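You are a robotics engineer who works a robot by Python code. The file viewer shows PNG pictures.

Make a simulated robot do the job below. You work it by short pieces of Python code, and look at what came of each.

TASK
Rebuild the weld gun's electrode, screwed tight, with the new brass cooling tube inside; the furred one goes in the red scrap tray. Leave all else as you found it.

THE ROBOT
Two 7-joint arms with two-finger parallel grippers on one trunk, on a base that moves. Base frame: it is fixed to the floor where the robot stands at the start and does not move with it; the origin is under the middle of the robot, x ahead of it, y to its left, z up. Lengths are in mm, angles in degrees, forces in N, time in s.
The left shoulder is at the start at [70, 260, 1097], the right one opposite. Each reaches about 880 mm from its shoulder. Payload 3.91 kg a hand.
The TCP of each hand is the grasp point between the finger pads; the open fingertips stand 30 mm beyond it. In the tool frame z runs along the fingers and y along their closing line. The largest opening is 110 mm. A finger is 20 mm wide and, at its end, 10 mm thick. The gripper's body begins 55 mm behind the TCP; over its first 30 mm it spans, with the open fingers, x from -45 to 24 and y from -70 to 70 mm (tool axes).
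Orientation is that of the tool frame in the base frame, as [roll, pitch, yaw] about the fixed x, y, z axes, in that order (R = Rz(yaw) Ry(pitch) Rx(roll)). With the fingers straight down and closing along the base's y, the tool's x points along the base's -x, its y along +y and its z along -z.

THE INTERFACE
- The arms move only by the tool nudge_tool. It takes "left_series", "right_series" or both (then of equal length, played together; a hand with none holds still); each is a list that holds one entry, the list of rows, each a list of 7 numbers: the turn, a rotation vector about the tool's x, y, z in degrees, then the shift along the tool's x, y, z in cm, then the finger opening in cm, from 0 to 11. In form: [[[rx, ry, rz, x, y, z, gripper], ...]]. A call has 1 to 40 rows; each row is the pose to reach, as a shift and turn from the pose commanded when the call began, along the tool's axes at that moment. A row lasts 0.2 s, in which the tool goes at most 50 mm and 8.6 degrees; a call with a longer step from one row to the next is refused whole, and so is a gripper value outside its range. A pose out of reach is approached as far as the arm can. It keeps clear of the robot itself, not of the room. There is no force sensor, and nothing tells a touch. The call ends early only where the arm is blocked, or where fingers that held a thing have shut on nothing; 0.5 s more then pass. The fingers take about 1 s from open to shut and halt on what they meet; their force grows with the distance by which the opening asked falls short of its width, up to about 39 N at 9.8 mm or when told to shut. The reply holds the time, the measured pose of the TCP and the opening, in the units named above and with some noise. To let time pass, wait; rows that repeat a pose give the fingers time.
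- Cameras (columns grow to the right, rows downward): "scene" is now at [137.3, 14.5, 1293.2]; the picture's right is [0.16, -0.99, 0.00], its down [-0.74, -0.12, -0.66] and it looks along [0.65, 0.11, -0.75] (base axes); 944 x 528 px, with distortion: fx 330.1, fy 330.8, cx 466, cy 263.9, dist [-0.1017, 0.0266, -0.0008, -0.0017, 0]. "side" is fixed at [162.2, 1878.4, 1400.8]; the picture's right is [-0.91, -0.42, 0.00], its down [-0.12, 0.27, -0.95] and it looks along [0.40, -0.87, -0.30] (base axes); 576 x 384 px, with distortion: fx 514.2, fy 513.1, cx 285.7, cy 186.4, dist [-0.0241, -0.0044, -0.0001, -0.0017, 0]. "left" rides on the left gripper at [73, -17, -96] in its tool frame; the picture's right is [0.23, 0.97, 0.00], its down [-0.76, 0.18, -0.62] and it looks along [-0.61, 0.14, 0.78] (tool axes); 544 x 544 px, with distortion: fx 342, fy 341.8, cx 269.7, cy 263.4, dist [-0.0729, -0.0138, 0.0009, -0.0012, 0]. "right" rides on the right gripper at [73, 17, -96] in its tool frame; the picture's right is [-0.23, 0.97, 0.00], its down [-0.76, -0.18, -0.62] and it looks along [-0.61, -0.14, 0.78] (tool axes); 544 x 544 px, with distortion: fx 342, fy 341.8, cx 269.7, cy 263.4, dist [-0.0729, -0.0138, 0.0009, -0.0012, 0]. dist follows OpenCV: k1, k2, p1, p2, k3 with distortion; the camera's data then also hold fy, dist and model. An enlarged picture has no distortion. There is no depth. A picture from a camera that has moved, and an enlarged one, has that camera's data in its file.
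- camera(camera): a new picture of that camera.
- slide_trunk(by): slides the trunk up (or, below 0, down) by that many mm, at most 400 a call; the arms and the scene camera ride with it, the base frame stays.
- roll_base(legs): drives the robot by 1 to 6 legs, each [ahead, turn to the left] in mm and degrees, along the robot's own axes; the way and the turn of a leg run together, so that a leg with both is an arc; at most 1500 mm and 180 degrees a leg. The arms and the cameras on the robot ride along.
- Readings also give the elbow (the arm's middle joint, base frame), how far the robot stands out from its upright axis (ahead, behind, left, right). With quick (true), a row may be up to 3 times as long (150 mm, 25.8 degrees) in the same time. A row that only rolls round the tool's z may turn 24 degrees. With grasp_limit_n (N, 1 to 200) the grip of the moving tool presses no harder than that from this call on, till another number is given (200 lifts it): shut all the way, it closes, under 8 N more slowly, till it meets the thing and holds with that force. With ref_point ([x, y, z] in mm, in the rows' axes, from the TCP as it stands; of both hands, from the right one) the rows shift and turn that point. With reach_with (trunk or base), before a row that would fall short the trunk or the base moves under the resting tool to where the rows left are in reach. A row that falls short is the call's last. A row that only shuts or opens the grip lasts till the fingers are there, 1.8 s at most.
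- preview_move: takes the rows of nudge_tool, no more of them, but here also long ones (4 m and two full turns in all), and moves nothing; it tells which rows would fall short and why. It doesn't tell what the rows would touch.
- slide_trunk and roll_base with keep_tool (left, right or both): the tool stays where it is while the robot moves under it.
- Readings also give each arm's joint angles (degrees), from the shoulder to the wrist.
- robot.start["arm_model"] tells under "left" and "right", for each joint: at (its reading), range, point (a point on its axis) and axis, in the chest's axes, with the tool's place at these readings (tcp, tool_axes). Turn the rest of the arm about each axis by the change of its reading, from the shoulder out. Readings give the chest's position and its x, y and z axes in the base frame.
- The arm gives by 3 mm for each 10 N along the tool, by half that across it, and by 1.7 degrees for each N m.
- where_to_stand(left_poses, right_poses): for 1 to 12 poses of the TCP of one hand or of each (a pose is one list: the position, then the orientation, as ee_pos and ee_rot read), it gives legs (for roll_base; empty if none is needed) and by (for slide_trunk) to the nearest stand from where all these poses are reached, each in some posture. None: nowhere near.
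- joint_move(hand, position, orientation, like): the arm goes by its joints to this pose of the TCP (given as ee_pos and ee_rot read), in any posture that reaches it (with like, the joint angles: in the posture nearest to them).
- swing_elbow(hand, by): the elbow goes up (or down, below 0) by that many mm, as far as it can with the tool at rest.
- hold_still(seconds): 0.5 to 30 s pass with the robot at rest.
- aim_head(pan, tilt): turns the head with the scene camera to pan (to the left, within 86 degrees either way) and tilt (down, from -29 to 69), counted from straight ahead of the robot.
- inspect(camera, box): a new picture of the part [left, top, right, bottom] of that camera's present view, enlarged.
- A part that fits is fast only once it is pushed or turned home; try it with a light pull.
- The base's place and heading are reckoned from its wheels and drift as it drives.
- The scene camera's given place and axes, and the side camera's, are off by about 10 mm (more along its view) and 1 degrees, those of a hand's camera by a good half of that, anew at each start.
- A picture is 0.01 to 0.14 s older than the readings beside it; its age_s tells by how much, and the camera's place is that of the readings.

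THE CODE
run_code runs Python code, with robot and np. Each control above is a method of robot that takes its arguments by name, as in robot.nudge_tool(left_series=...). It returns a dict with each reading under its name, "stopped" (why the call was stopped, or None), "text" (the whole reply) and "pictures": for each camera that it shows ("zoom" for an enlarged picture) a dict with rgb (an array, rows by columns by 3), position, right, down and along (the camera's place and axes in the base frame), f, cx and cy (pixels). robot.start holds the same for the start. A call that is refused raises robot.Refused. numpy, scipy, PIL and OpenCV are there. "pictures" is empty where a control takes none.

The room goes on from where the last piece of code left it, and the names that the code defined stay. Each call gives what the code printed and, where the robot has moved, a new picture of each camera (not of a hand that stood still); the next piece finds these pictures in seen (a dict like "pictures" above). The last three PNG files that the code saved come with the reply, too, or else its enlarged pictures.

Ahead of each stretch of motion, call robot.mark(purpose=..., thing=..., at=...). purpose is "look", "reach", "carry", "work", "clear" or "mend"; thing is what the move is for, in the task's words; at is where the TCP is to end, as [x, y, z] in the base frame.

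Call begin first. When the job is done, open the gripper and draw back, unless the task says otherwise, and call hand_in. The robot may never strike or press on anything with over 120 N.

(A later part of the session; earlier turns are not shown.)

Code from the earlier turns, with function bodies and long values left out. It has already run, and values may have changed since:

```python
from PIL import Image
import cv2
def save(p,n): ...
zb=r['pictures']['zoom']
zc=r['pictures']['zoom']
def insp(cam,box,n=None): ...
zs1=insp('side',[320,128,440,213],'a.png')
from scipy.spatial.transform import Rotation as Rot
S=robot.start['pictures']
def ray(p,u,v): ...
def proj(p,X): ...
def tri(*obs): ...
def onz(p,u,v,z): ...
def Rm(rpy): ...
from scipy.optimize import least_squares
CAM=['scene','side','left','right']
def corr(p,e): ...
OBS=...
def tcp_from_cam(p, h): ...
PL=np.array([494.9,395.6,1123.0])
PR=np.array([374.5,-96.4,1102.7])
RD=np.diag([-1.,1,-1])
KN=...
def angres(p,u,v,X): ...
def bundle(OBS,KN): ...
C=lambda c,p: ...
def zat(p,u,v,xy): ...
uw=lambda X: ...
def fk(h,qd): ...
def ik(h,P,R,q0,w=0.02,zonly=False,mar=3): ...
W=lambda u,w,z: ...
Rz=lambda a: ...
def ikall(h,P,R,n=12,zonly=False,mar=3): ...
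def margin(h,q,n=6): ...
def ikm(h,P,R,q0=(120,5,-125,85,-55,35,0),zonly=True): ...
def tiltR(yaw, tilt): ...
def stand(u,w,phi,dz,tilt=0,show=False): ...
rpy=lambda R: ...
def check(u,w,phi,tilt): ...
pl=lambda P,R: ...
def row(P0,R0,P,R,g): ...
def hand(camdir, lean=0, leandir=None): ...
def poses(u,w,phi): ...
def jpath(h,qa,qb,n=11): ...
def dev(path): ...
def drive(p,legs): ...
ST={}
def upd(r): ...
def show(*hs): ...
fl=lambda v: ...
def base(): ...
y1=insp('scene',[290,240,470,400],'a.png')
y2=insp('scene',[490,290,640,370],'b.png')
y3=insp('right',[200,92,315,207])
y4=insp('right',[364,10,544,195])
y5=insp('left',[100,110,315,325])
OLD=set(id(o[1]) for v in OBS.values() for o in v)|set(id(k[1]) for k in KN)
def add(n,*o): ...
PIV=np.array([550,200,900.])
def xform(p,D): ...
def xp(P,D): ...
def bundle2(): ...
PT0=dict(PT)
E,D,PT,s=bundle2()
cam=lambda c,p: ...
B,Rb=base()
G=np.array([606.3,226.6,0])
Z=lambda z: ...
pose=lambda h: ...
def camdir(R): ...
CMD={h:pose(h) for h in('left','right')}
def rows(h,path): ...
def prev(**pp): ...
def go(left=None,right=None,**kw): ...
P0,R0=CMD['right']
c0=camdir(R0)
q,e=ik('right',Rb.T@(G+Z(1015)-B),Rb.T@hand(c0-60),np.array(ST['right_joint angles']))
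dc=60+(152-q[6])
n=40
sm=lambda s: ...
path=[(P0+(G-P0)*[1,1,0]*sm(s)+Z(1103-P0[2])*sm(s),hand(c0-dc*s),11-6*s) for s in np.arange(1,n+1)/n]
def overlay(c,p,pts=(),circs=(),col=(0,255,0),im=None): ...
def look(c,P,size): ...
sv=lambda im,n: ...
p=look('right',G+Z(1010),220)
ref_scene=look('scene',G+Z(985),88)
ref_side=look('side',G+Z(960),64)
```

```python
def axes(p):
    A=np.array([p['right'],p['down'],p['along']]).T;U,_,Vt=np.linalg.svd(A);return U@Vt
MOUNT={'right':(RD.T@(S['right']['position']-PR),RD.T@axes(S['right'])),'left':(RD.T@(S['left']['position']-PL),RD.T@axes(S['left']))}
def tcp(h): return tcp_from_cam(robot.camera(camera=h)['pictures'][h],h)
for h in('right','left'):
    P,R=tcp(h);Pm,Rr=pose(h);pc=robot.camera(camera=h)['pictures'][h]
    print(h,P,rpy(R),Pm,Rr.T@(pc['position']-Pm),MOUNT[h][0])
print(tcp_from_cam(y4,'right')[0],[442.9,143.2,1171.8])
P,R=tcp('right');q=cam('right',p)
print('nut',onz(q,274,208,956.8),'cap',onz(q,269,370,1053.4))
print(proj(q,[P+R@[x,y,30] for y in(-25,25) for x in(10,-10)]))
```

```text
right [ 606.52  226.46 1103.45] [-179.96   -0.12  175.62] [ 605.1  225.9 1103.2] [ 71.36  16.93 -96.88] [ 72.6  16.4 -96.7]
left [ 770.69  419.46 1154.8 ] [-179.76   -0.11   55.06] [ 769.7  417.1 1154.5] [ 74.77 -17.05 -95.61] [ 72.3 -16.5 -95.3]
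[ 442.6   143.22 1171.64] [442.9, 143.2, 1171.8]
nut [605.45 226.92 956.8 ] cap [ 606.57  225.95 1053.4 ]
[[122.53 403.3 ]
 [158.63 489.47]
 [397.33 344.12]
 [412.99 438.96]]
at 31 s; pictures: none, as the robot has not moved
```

```python
def line(h,P,R=None,g=None,n=None,g0=None,start=None):
    P0,R0=CMD[h] if start is None else start[:2]
    R=R0 if R is None else R
    rv=Rot.from_matrix(R0.T@R).as_rotvec();g0=g if g0 is None else g0
    if n is None:n=max(1,int(np.ceil(max(np.linalg.norm(P-P0)/35,np.degrees(np.linalg.norm(rv))/8))))
    return [(P0+(P-P0)*s,R0@Rot.from_rotvec(rv*s).as_matrix(),g0+(g-g0)*s) for s in np.arange(1,n+1)/n]
cR=c0-dc
robot.mark(purpose='reach',thing="weld gun's electrode",at=fl(G+Z(1016)))
path=line('right',G+Z(1016),g=3.4,g0=5,n=4);path.append((path[-1][0],path[-1][1],0))
r=go(right=path);print(tcp('right')[0])
g_ref=look('right',G+Z(990),260);sv(g_ref['rgb'],'a.png')
```

```text
t 33.3 stopped None chest [247.0, 477.3, 1168.8]
right [605.2, 225.8, 1016.7] [180.0, 0.4, 175.7] w 20.5 [119.2, -10.8, -104.1, 93.9, -67.7, 26.9, 155.6] elbow [410.6, 86.0, 1341.8]
EXTRA {"right joints allow a turn about the tool's z of": [20.0, -160.0]}
 err [-1.1 -0.8  0.7] [-0.03 -0.4   0.14]
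[ 607.29  226.42 1017.14]
at 33 s; pictures: scene, right, side, a.png
```

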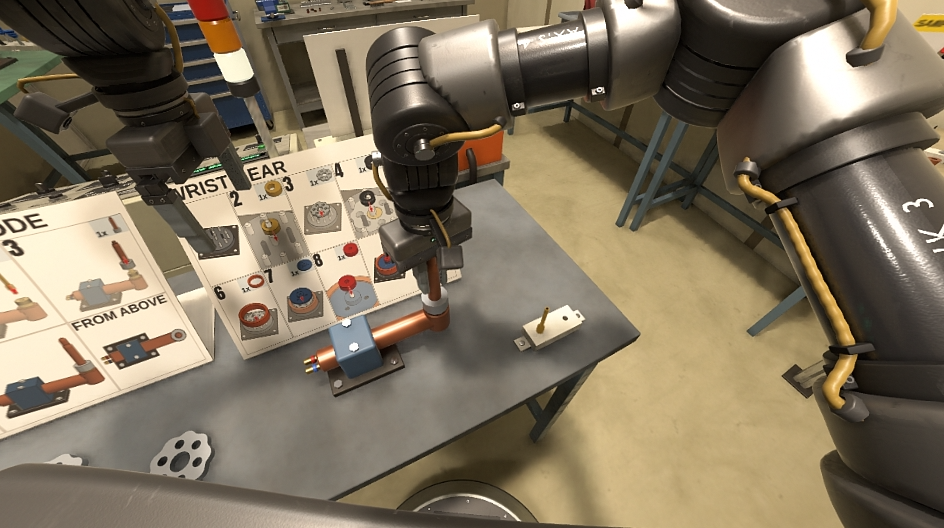

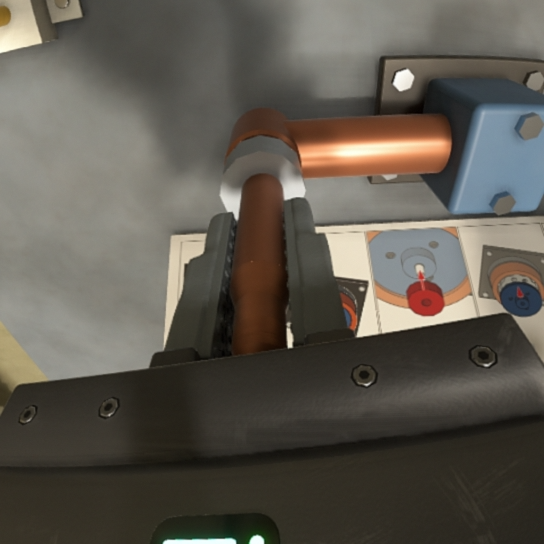

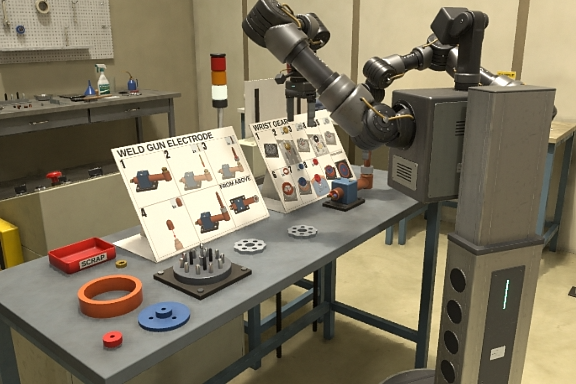

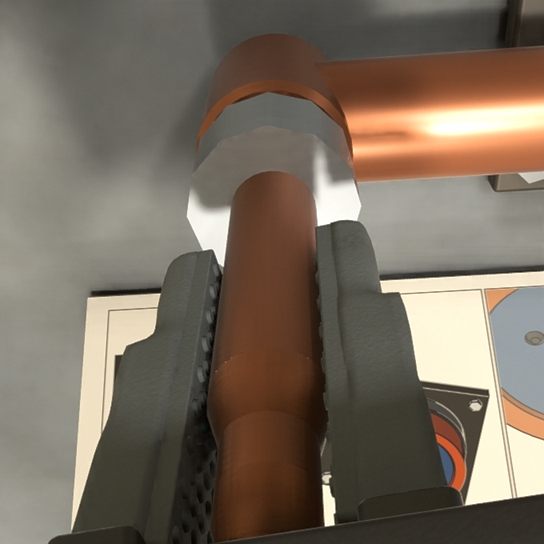

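```python
def spin(c_from,c_to,z0,z1,g,step=22,xy=None):
    xy=G if xy is None else xy
    n=int(np.ceil(abs(c_to-c_from)/step))
    return [(xy+Z(z0+(z1-z0)*s),hand(c_from+(c_to-c_from)*s),g) for s in np.arange(1,n+1)/n]
print(prev(right=spin(cR,cR+315,1016,1018.5,0)))
```

```text
every row is in reach
at 33 s; pictures: scene, side
```

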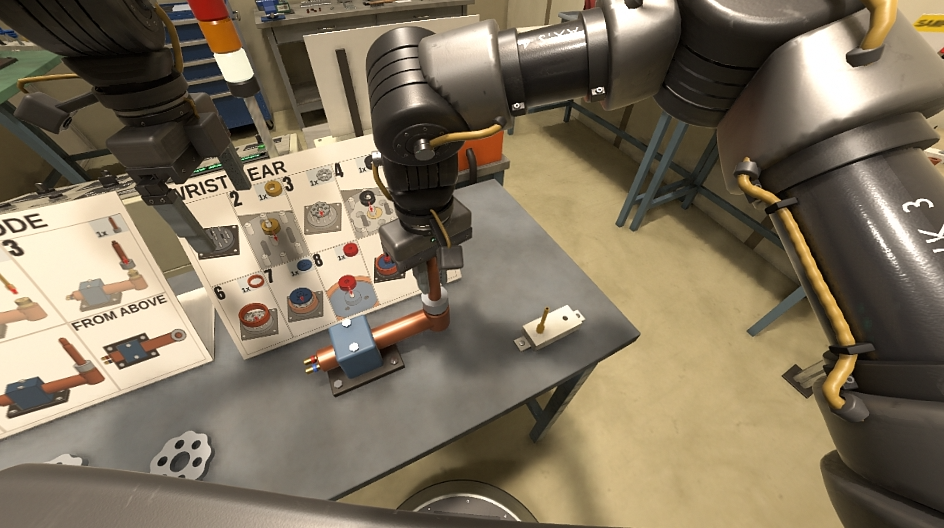

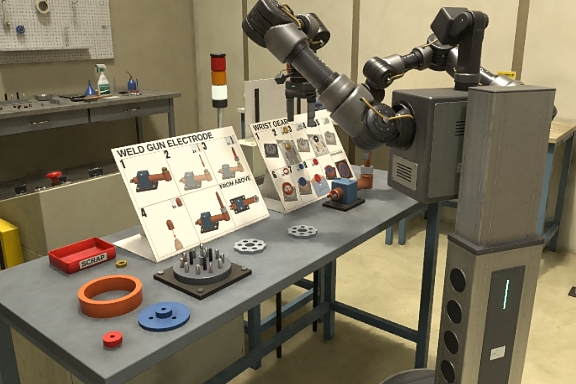

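```python
robot.mark(purpose='work',thing="weld gun's electrode",at=fl(G+Z(1019)))
path=spin(cR,cR+24,1016,1016.3,0,8)+spin(cR+24,cR+75,1016.3,1017,0,17)
try: r=go(right=path)
except robot.Refused as ex:
    print(ex); r=go(right=spin(cR,cR+75,1016,1017,0,8.4))
print(tcp('right')[0])
def views():
    a=insp('right',[130,90,390,350]);b=look('side',G+Z(960),64);c=look('scene',G+Z(985),88)
    sv(a['rgb'],'a.png');sv(np.hstack([ref_side['rgb'][:,190:390],b['rgb'][:,190:390]]).repeat(2,0).repeat(2,1),'b.png');sv(c['rgb'],'c.png');return a,b,c
v1=views()
```

```text
t 35.0 stopped None chest [246.6, 477.1, 1166.9]
right [604.5, 225.8, 1019.0] [-180.0, 0.1, -109.2] w 20.2 [126.2, -12.7, -113.2, 95.8, -54.3, 32.0, 85.4] elbow [401.8, 109.4, 1369.6]
EXTRA {"right joints allow a turn about the tool's z of": [90.0, -80.0]}
 err [-1.8 -0.8  2. ] [ 0.09 -0.03  0.24]
[ 604.97  227.85 1017.76]
at 35 s; pictures: scene, right, side, a.png, b.png, c.png
```

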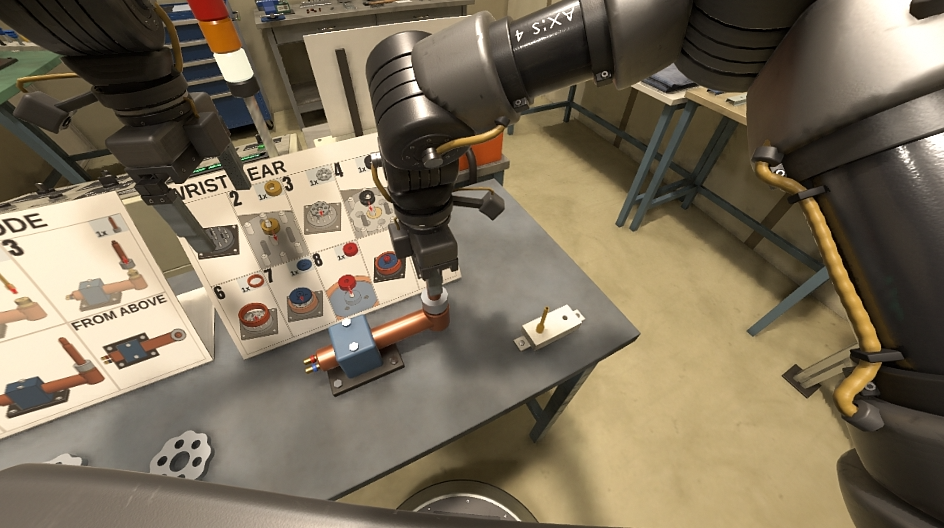

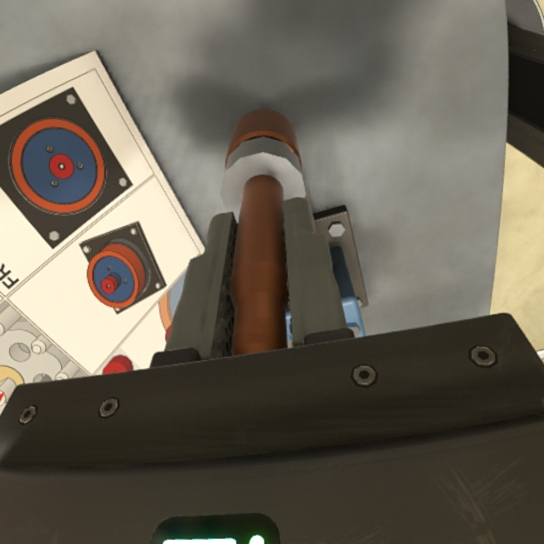

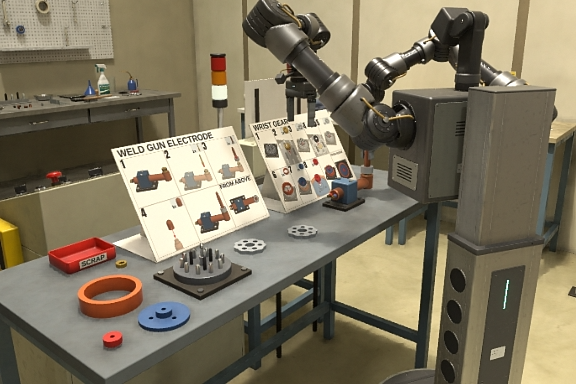

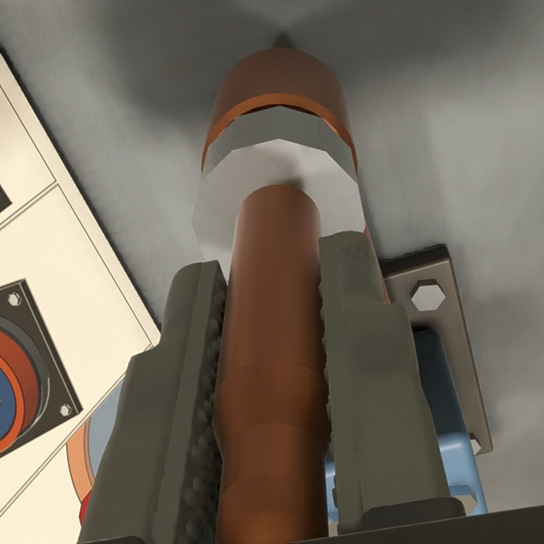

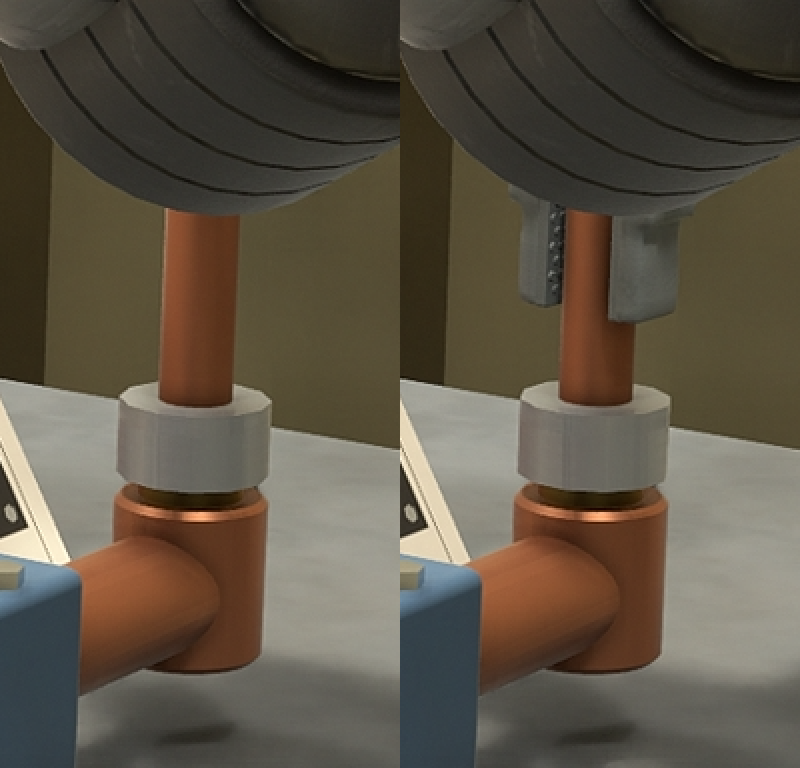

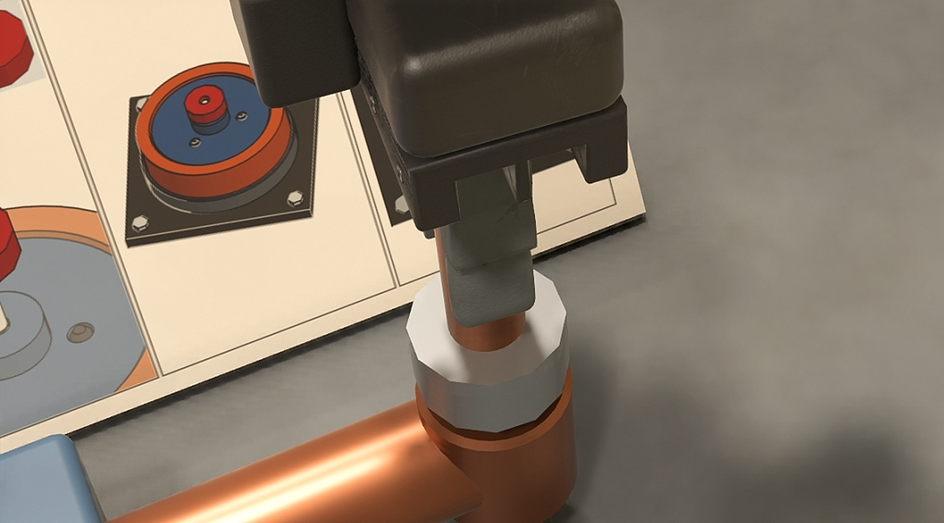

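```python
r=go(right=spin(cR+75,cR+315,1017,1019,0,20));print(tcp('right')[0])
v2=views()
def nut_rise(b):
    # side camera: shift of the nut against the reference, in mm
    f=lambda im:(lambda a:cv2.GaussianBlur(a[...,2]/(a[...,0]+8),(0,0),1))(im.astype(np.float32))
    A=f(ref_side['rgb'])[:,275:300].mean(1);Bq=f(b['rgb'])[:,275:300].mean(1)
    def edge(v):
        th=0.62;i=np.where((v[110:-1]<th)&(v[111:]>=th))[0]+110
        return [round(float(k+(th-v[k])/(v[k+1]-v[k])),1) for k in i]
    mm=np.linalg.norm(G+Z(957)-b['position'])/b['f']/0.965
    e0=edge(A)[0];return [round((e0-e)*mm,2) for e in edge(Bq)]
print(nut_rise(v1[1]),nut_rise(v2[1]))
```

```text
t 37.8 stopped None chest [246.6, 475.4, 1168.6]
right [606.1, 224.5, 1018.2] [180.0, 0.2, 130.7] w 20.2 [133.1, -15.4, -122.3, 97.6, -39.9, 35.3, -148.8] elbow [391.8, 137.7, 1400.6]
EXTRA {"right joints allow a turn about the tool's z of": [330.0, -20.0]}
 err [-0.2 -2.1 -0.8] [-0.15 -0.13  0.14]
[ 607.47  224.31 1017.37]
[np.float64(0.36), np.float64(-79.38)] [np.float64(1.25), np.float64(-79.38)]
at 38 s; pictures: scene, right, side, a.png, b.png, c.png
```

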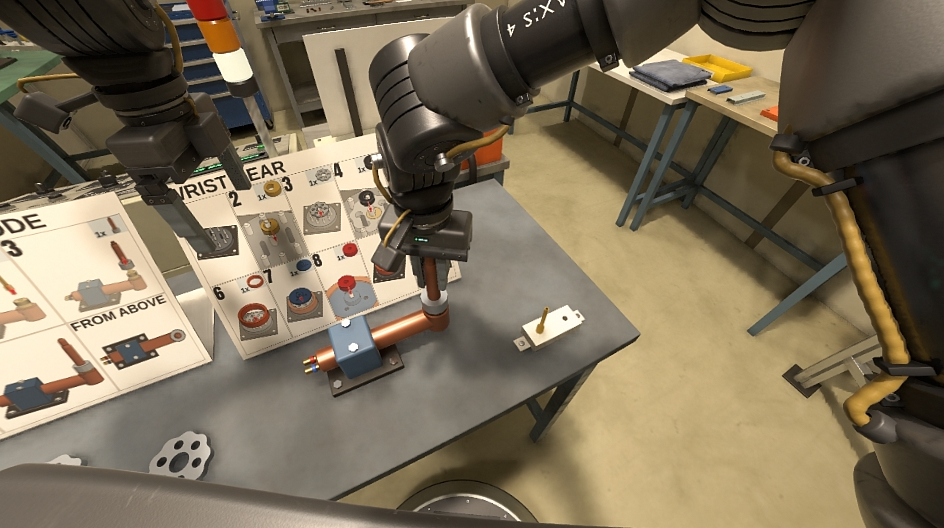

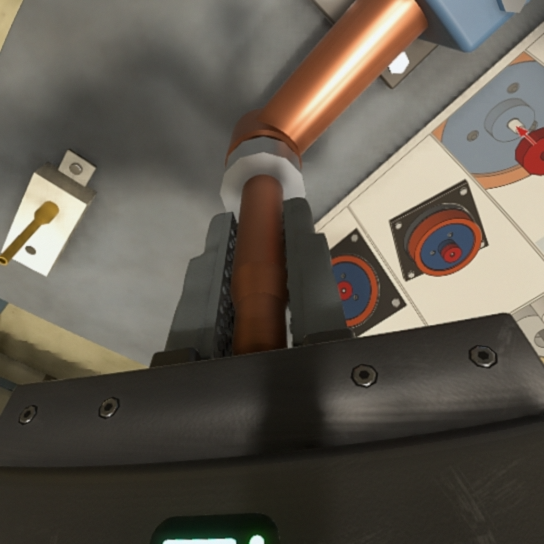

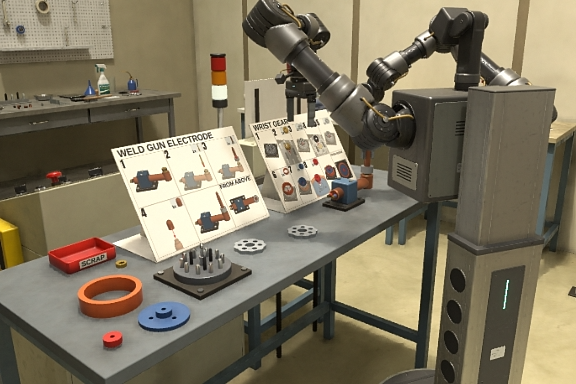

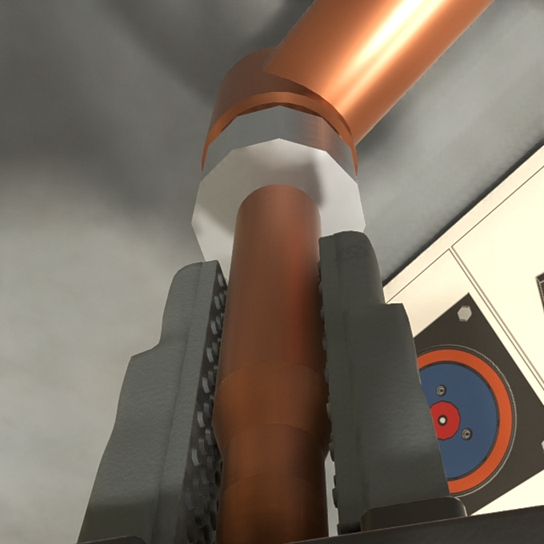

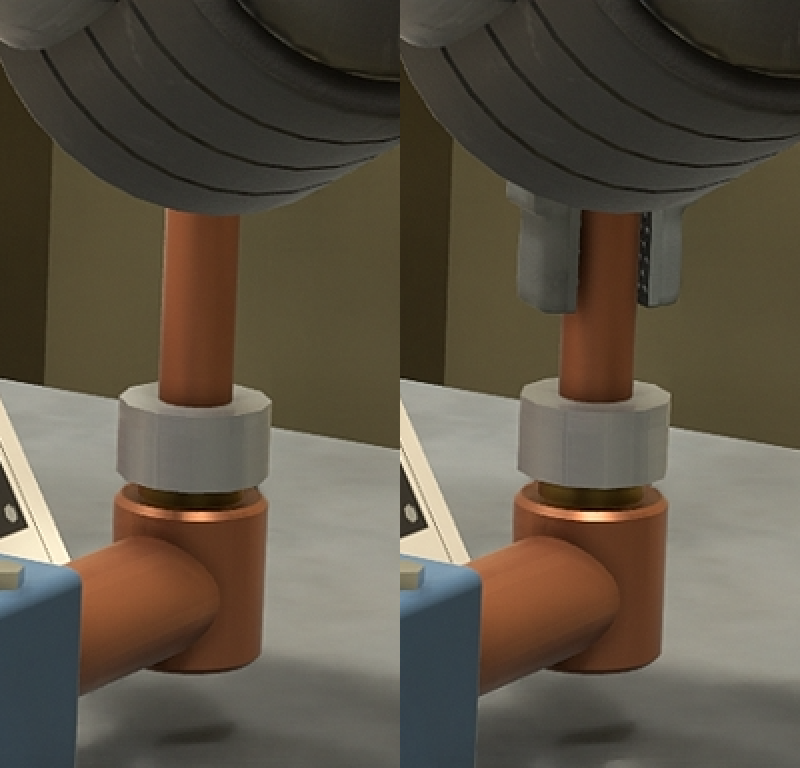

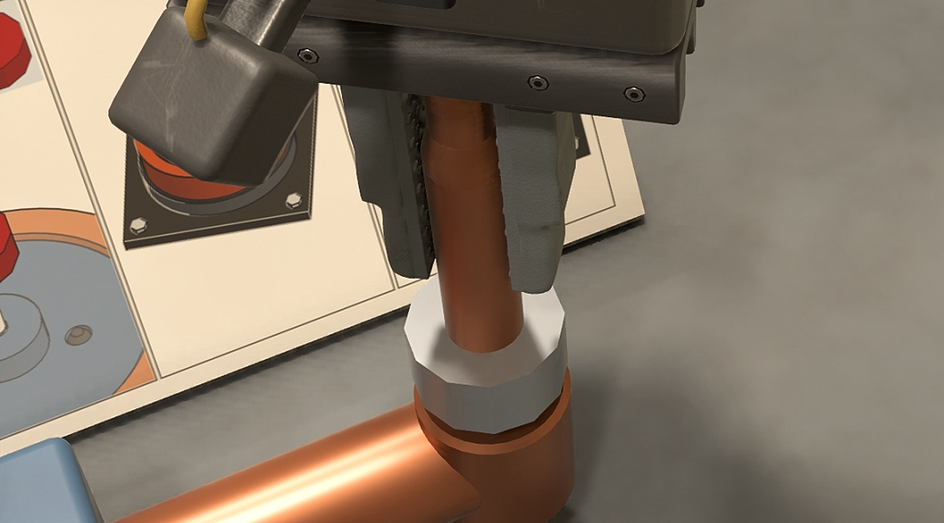

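```python
turned=315;cur=cR+315;zc_=1019
def regrip(c_from,c_to,z0,z1):
    path=[(G+Z(z0),hand(c_from),3.4)]+spin(c_from,c_to,z0,z1,3.4,23.5);path.append((path[-1][0],path[-1][1],3.4));path.append((path[-1][0],path[-1][1],0));return path
robot.mark(purpose='work',thing="weld gun's electrode",at=fl(G+Z(1022)))
path=regrip(cur,cR,1019,1017.3)+spin(cR,cR+325,1017.3,1022,0,22)
print(len(path),prev(right=path))
r=go(right=path);turned+=325;cur=cR+325
v3=views();print(turned,nut_rise(v3[1]))
```

```text
32 every row is in reach
t 45.7 stopped None chest [246.5, 475.1, 1168.2]
right [606.2, 224.8, 1018.4] [180.0, 0.2, 140.7] w 20.4 [134.7, -16.2, -124.4, 98.0, -36.3, 36.0, -157.3] elbow [391.1, 146.5, 1403.6]
EXTRA {"right joints allow a turn about the tool's z of": [340.0, 0.0]}
 err [-0.1 -1.8 -3.6] [-0.13 -0.15  0.14]
640 [np.float64(2.68), np.float64(-79.38)]
at 46 s; pictures: scene, right, side, a.png, b.png, c.png
```

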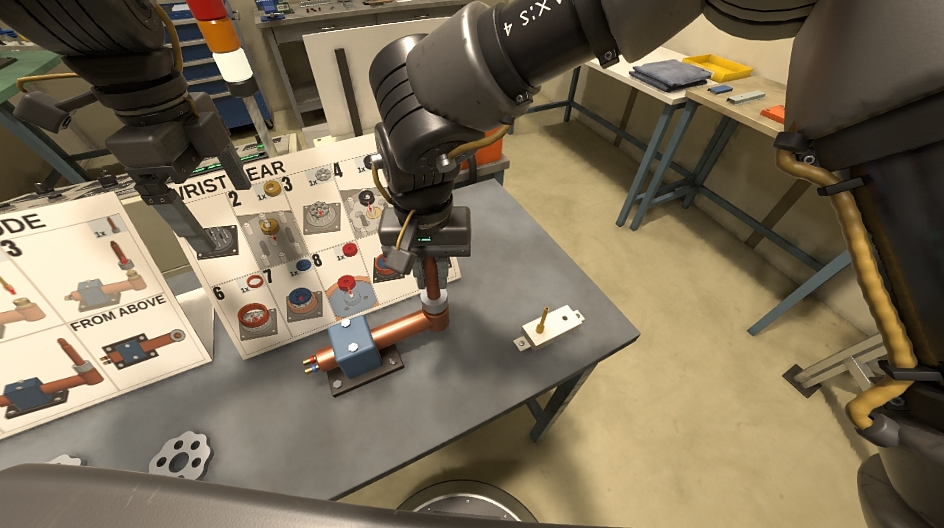

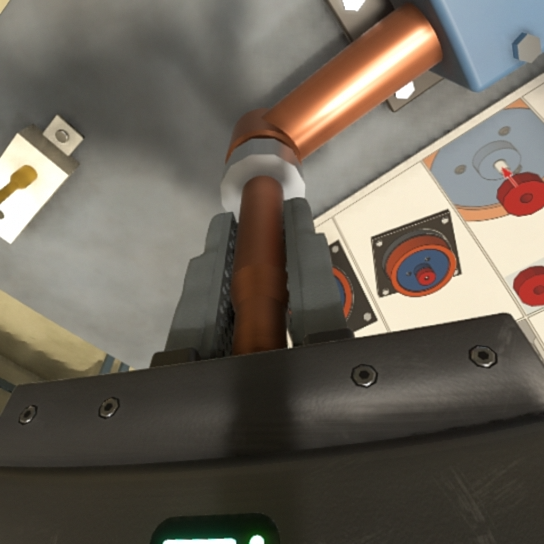

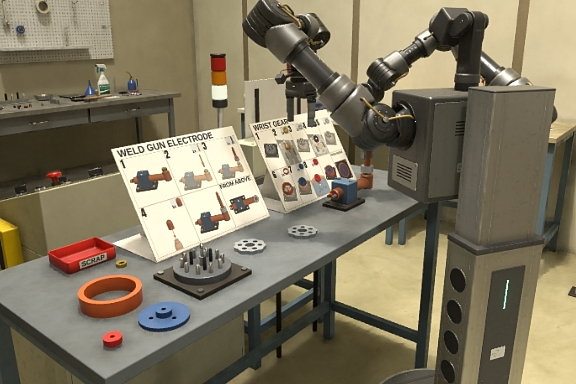

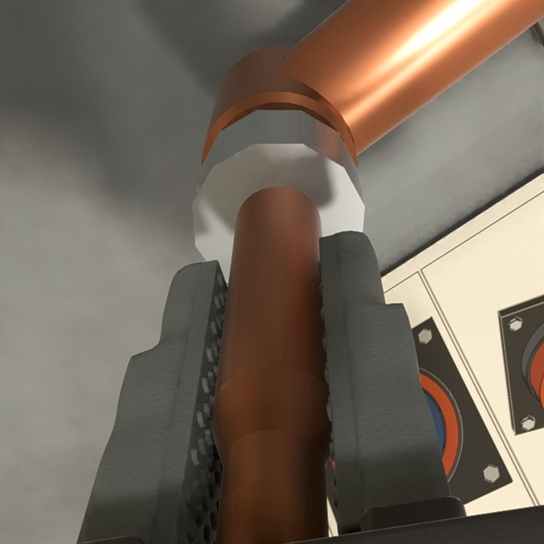

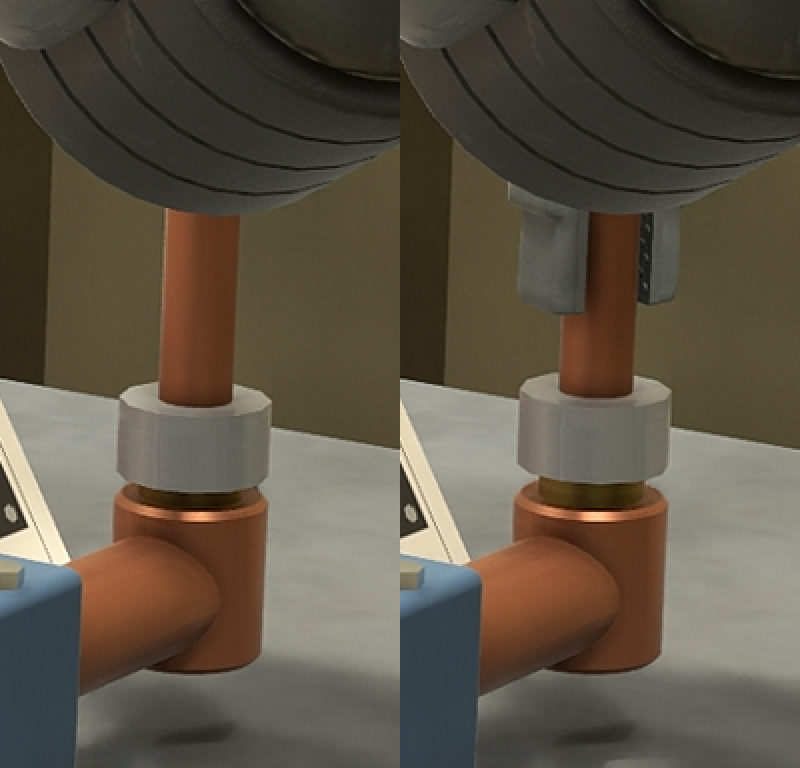

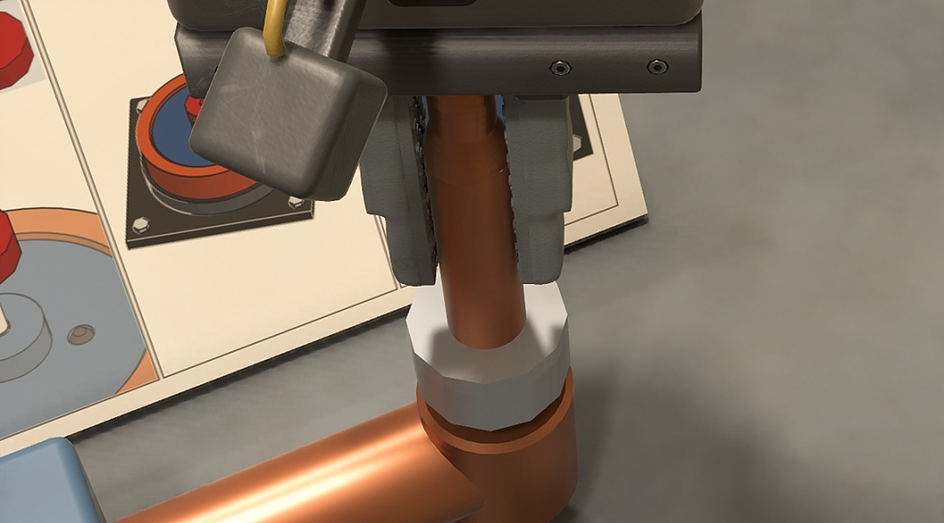

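```python
def rise(): return nut_rise(look('side',G+Z(960),64))[0]
def stroke():
    global turned,cur
    z0=1017+turned/240
    robot.mark(purpose='work',thing="weld gun's electrode",at=fl(G+Z(z0+5)))
    path=regrip(cur,cR,CMD['right'][0][2],z0)+spin(cR,cR+110,z0,z0+4,0,22)
    for k in range(3):
        r=go(right=path);turned+=110 if k<2 else 105;cur=cR+min(110*(k+1),325)
        h=rise();print('turned',turned,'rise',h,'thread',round(turned/240,2))
        if r['stopped'] or abs(h-turned/240)>0.9: return True
        zz=CMD['right'][0][2];path=spin(cur,min(cur+110,cR+325),zz,zz+.46,0,22)
    return False
free=stroke();print(free);v4=views()
```

```text
t 51.5 stopped None chest [247.5, 476.7, 1166.5]
right [604.3, 225.3, 1021.3] [180.0, 0.2, -74.2] w 20.1 [128.3, -13.0, -115.1, 96.3, -51.2, 33.4, 51.7] elbow [396.4, 115.4, 1382.3]
EXTRA {"right joints allow a turn about the tool's z of": [130.0, -70.0]}
 err [-2.   -1.3  -2.37] [0.19 0.05 0.24]
turned 750 rise 3.1 thread 3.12
t 53.0 stopped None chest [247.3, 476.2, 1167.0]
right [604.5, 224.1, 1021.8] [-180.0, 0.2, 35.9] w 20.1 [132.7, -14.9, -121.0, 97.4, -41.8, 35.6, -54.7] elbow [388.1, 136.1, 1396.1]
EXTRA {"right joints allow a turn about the tool's z of": [240.0, -30.0]}
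 err [-1.8  -2.5  -2.33] [-0.12  0.16  0.34]
turned 860 rise 3.69 thread 3.58
t 54.5 stopped None chest [247.6, 476.0, 1167.1]
right [605.2, 225.6, 1021.5] [180.0, 0.2, 140.7] w 20.1 [135.3, -16.2, -124.5, 98.1, -35.8, 36.4, -157.1] elbow [392.0, 146.4, 1406.9]
EXTRA {"right joints allow a turn about the tool's z of": [340.0, 0.0]}
 err [-1.1  -1.   -3.09] [-0.13 -0.15  0.14]
turned 965 rise 3.99 thread 4.02
False
at 55 s; pictures: scene, right, side, a.png, b.png, c.png
```

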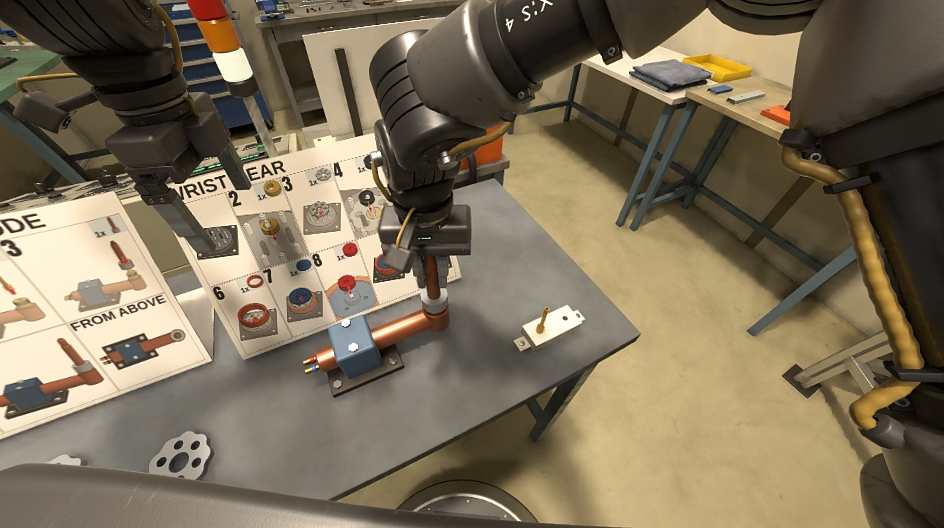

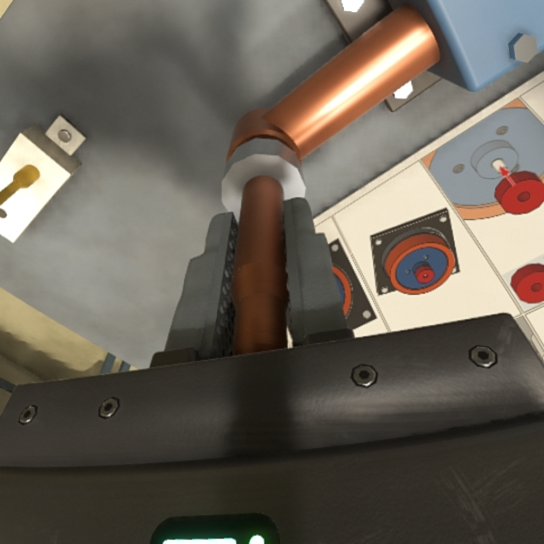

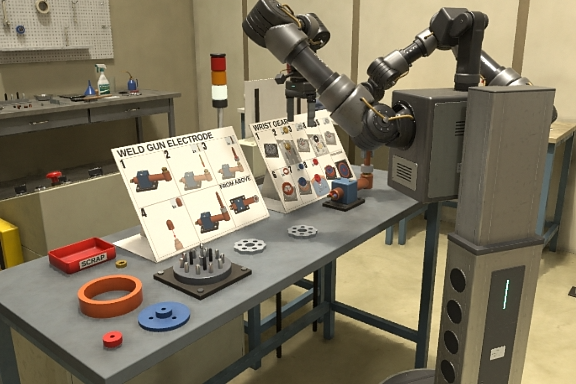

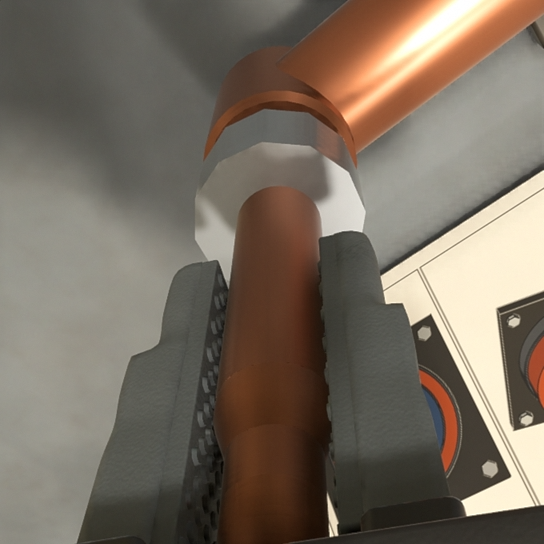

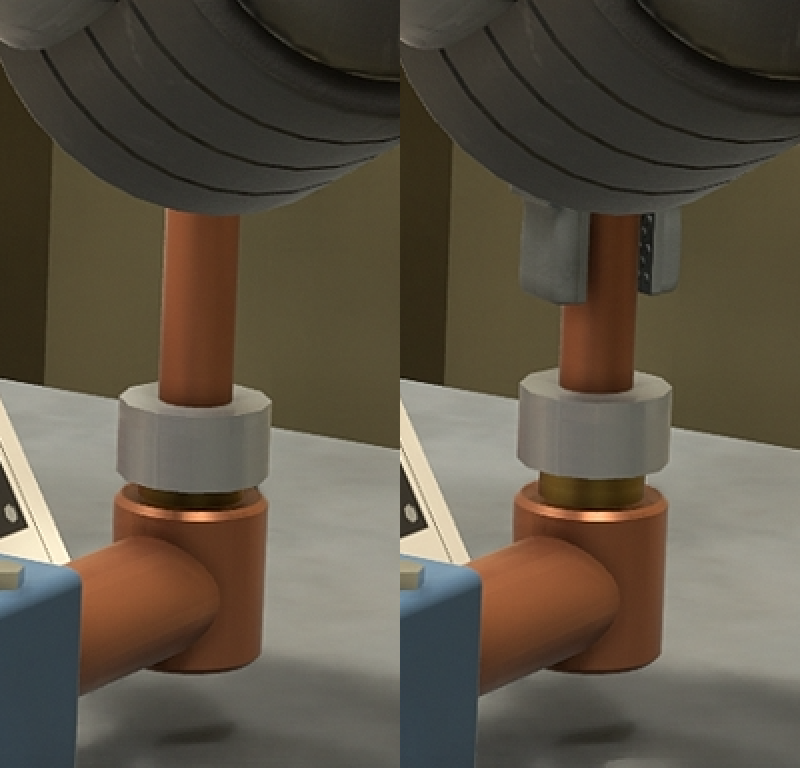

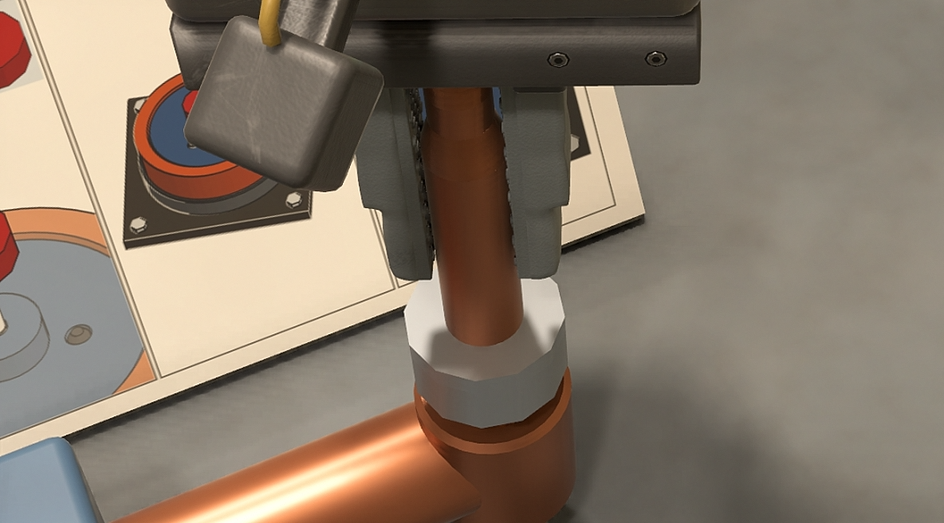

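```python
free=stroke();print(free)
b=look('side',G+Z(960),64);sv(b['rgb'],'a.png')
```

```text
t 60.4 stopped None chest [247.7, 476.9, 1166.4]
right [604.7, 227.1, 1022.2] [-180.0, 0.2, -74.2] w 20.0 [128.2, -13.0, -114.7, 96.2, -51.5, 33.5, 51.6] elbow [398.1, 114.7, 1382.2]
EXTRA {"right joints allow a turn about the tool's z of": [130.0, -70.0]}
 err [-1.6   0.5  -2.82] [0.19 0.05 0.24]
turned 1075 rise 4.47 thread 4.48
t 61.9 stopped None chest [246.1, 474.2, 1166.2]
right [603.6, 225.2, 1022.0] [180.0, 0.2, 35.6] w 20.0 [133.7, -15.2, -122.2, 97.6, -39.9, 36.3, -53.8] elbow [391.5, 139.1, 1402.6]
EXTRA {"right joints allow a turn about the tool's z of": [240.0, -20.0]}
 err [-2.7  -1.4  -3.48] [-0.12  0.16  0.04]
turned 1185 rise 54.41 thread 4.94
True
at 62 s; pictures: scene, right, side, a.png
```

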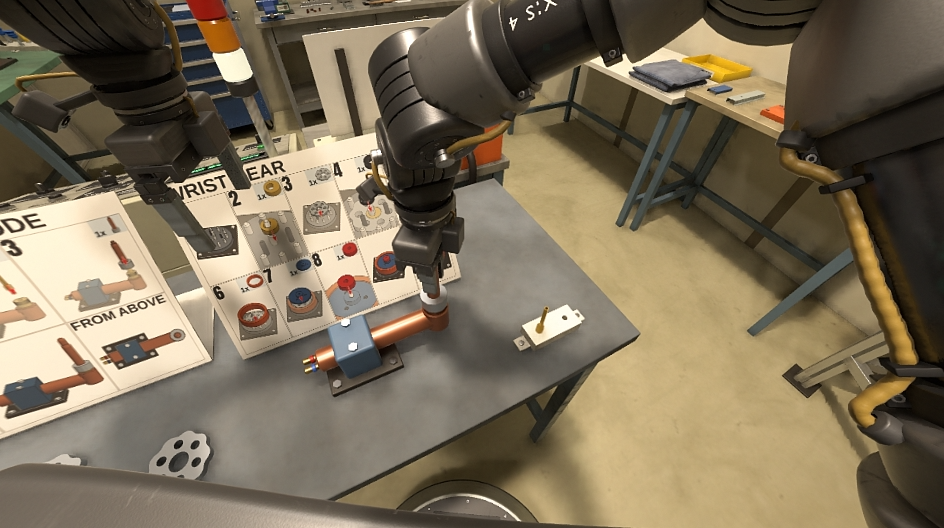

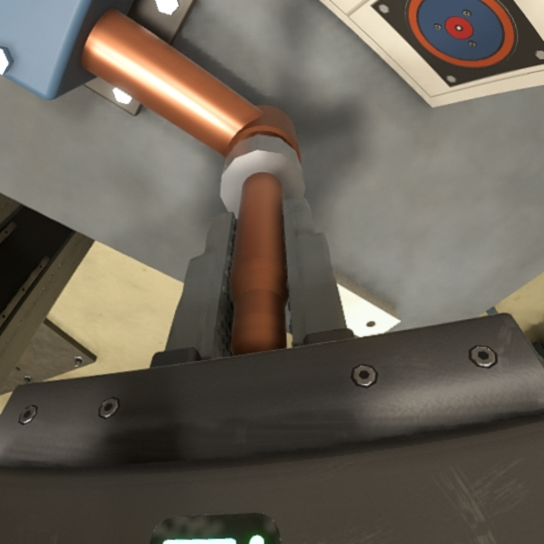

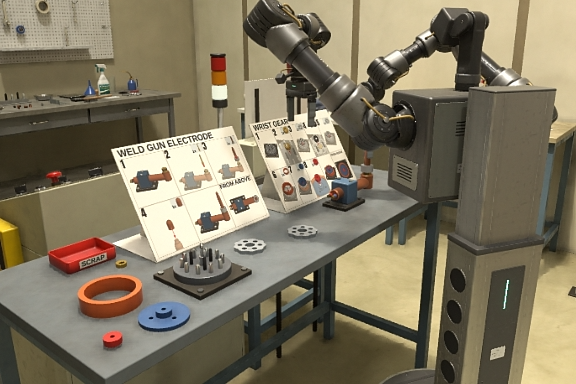

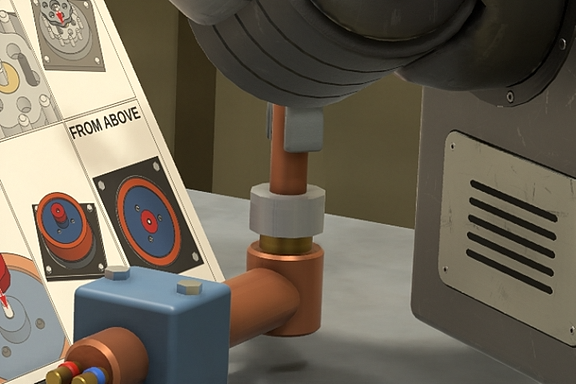

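```python
def rise():
    v=[x for x in nut_rise(look('side',G+Z(960),64)) if -4<x<24];return float(v[-1])
print(nut_rise(b),rise(),turned/240);v5=views()
```

```text
[np.float64(54.17), np.float64(5.07), np.float64(-79.44)] 5.07 4.9375
at 62 s; pictures: a.png, b.png, c.png
```

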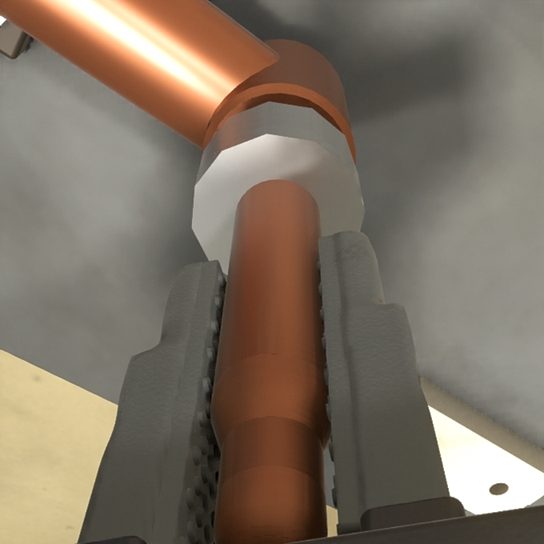

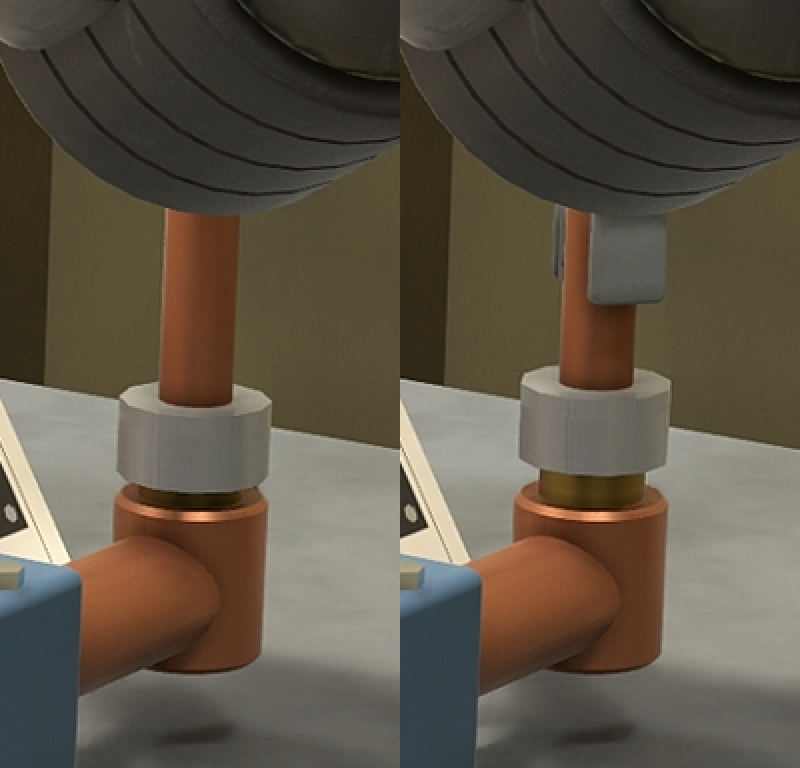

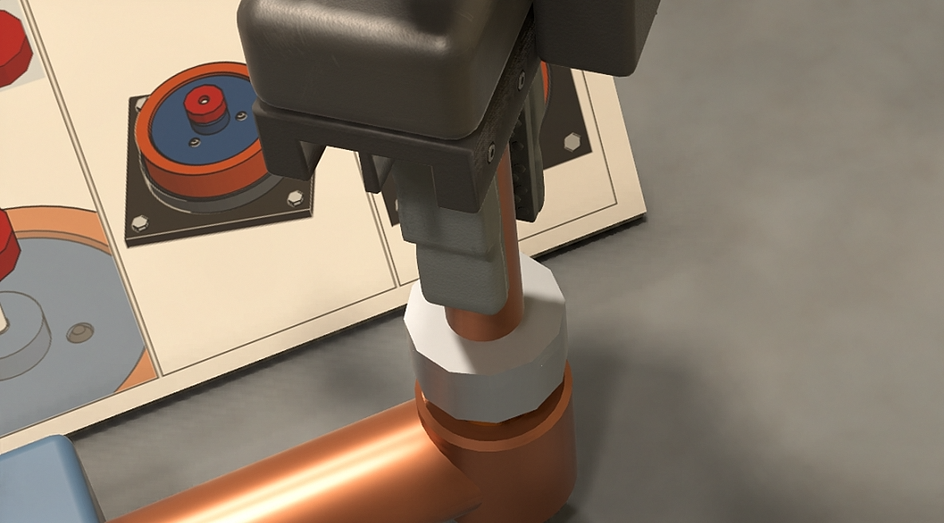

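```python
zz=CMD['right'][0][2]
r=go(right=spin(cur,cR+325,zz,zz+.46,0,22));turned+=105;cur=cR+325
h=rise();print(turned,h,turned/240)
free=abs(h-turned/240)>0.9
if not free and not r['stopped']: free=stroke()
print(free);v6=views()
```

```text
t 63.4 stopped None chest [249.1, 475.6, 1166.6]
right [605.6, 223.9, 1023.7] [180.0, 0.1, 140.7] w 20.0 [135.2, -16.0, -124.3, 97.8, -36.2, 36.7, -157.5] elbow [389.6, 148.0, 1408.9]
EXTRA {"right joints allow a turn about the tool's z of": [340.0, 0.0]}
 err [-0.7  -2.7  -2.24] [-0.06 -0.08  0.14]
1290 5.42 5.375
t 69.2 stopped None chest [246.3, 475.2, 1167.3]
right [604.0, 226.5, 1023.5] [180.0, 0.1, -74.0] w 20.0 [128.5, -12.9, -115.1, 96.5, -51.0, 33.6, 51.7] elbow [396.7, 115.4, 1381.3]
EXTRA {"right joints allow a turn about the tool's z of": [130.0, -70.0]}
 err [-2.3  -0.1  -2.88] [0.1  0.03 0.44]
turned 1400 rise 5.9 thread 5.83
t 70.7 stopped None chest [246.6, 474.8, 1166.8]
right [605.9, 225.5, 1027.5] [-179.8, 0.4, 35.6] w 20.0 [134.5, -15.6, -122.7, 97.0, -38.9, 37.4, -53.7] elbow [391.3, 143.0, 1405.4]
EXTRA {"right joints allow a turn about the tool's z of": [240.0, -20.0]}
 err [-0.4  -1.1   0.66] [-0.07  0.44  0.04]
turned 1510 rise 9.71 thread 6.29
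True
at 71 s; pictures: scene, right, side, a.png, b.png, c.png
```

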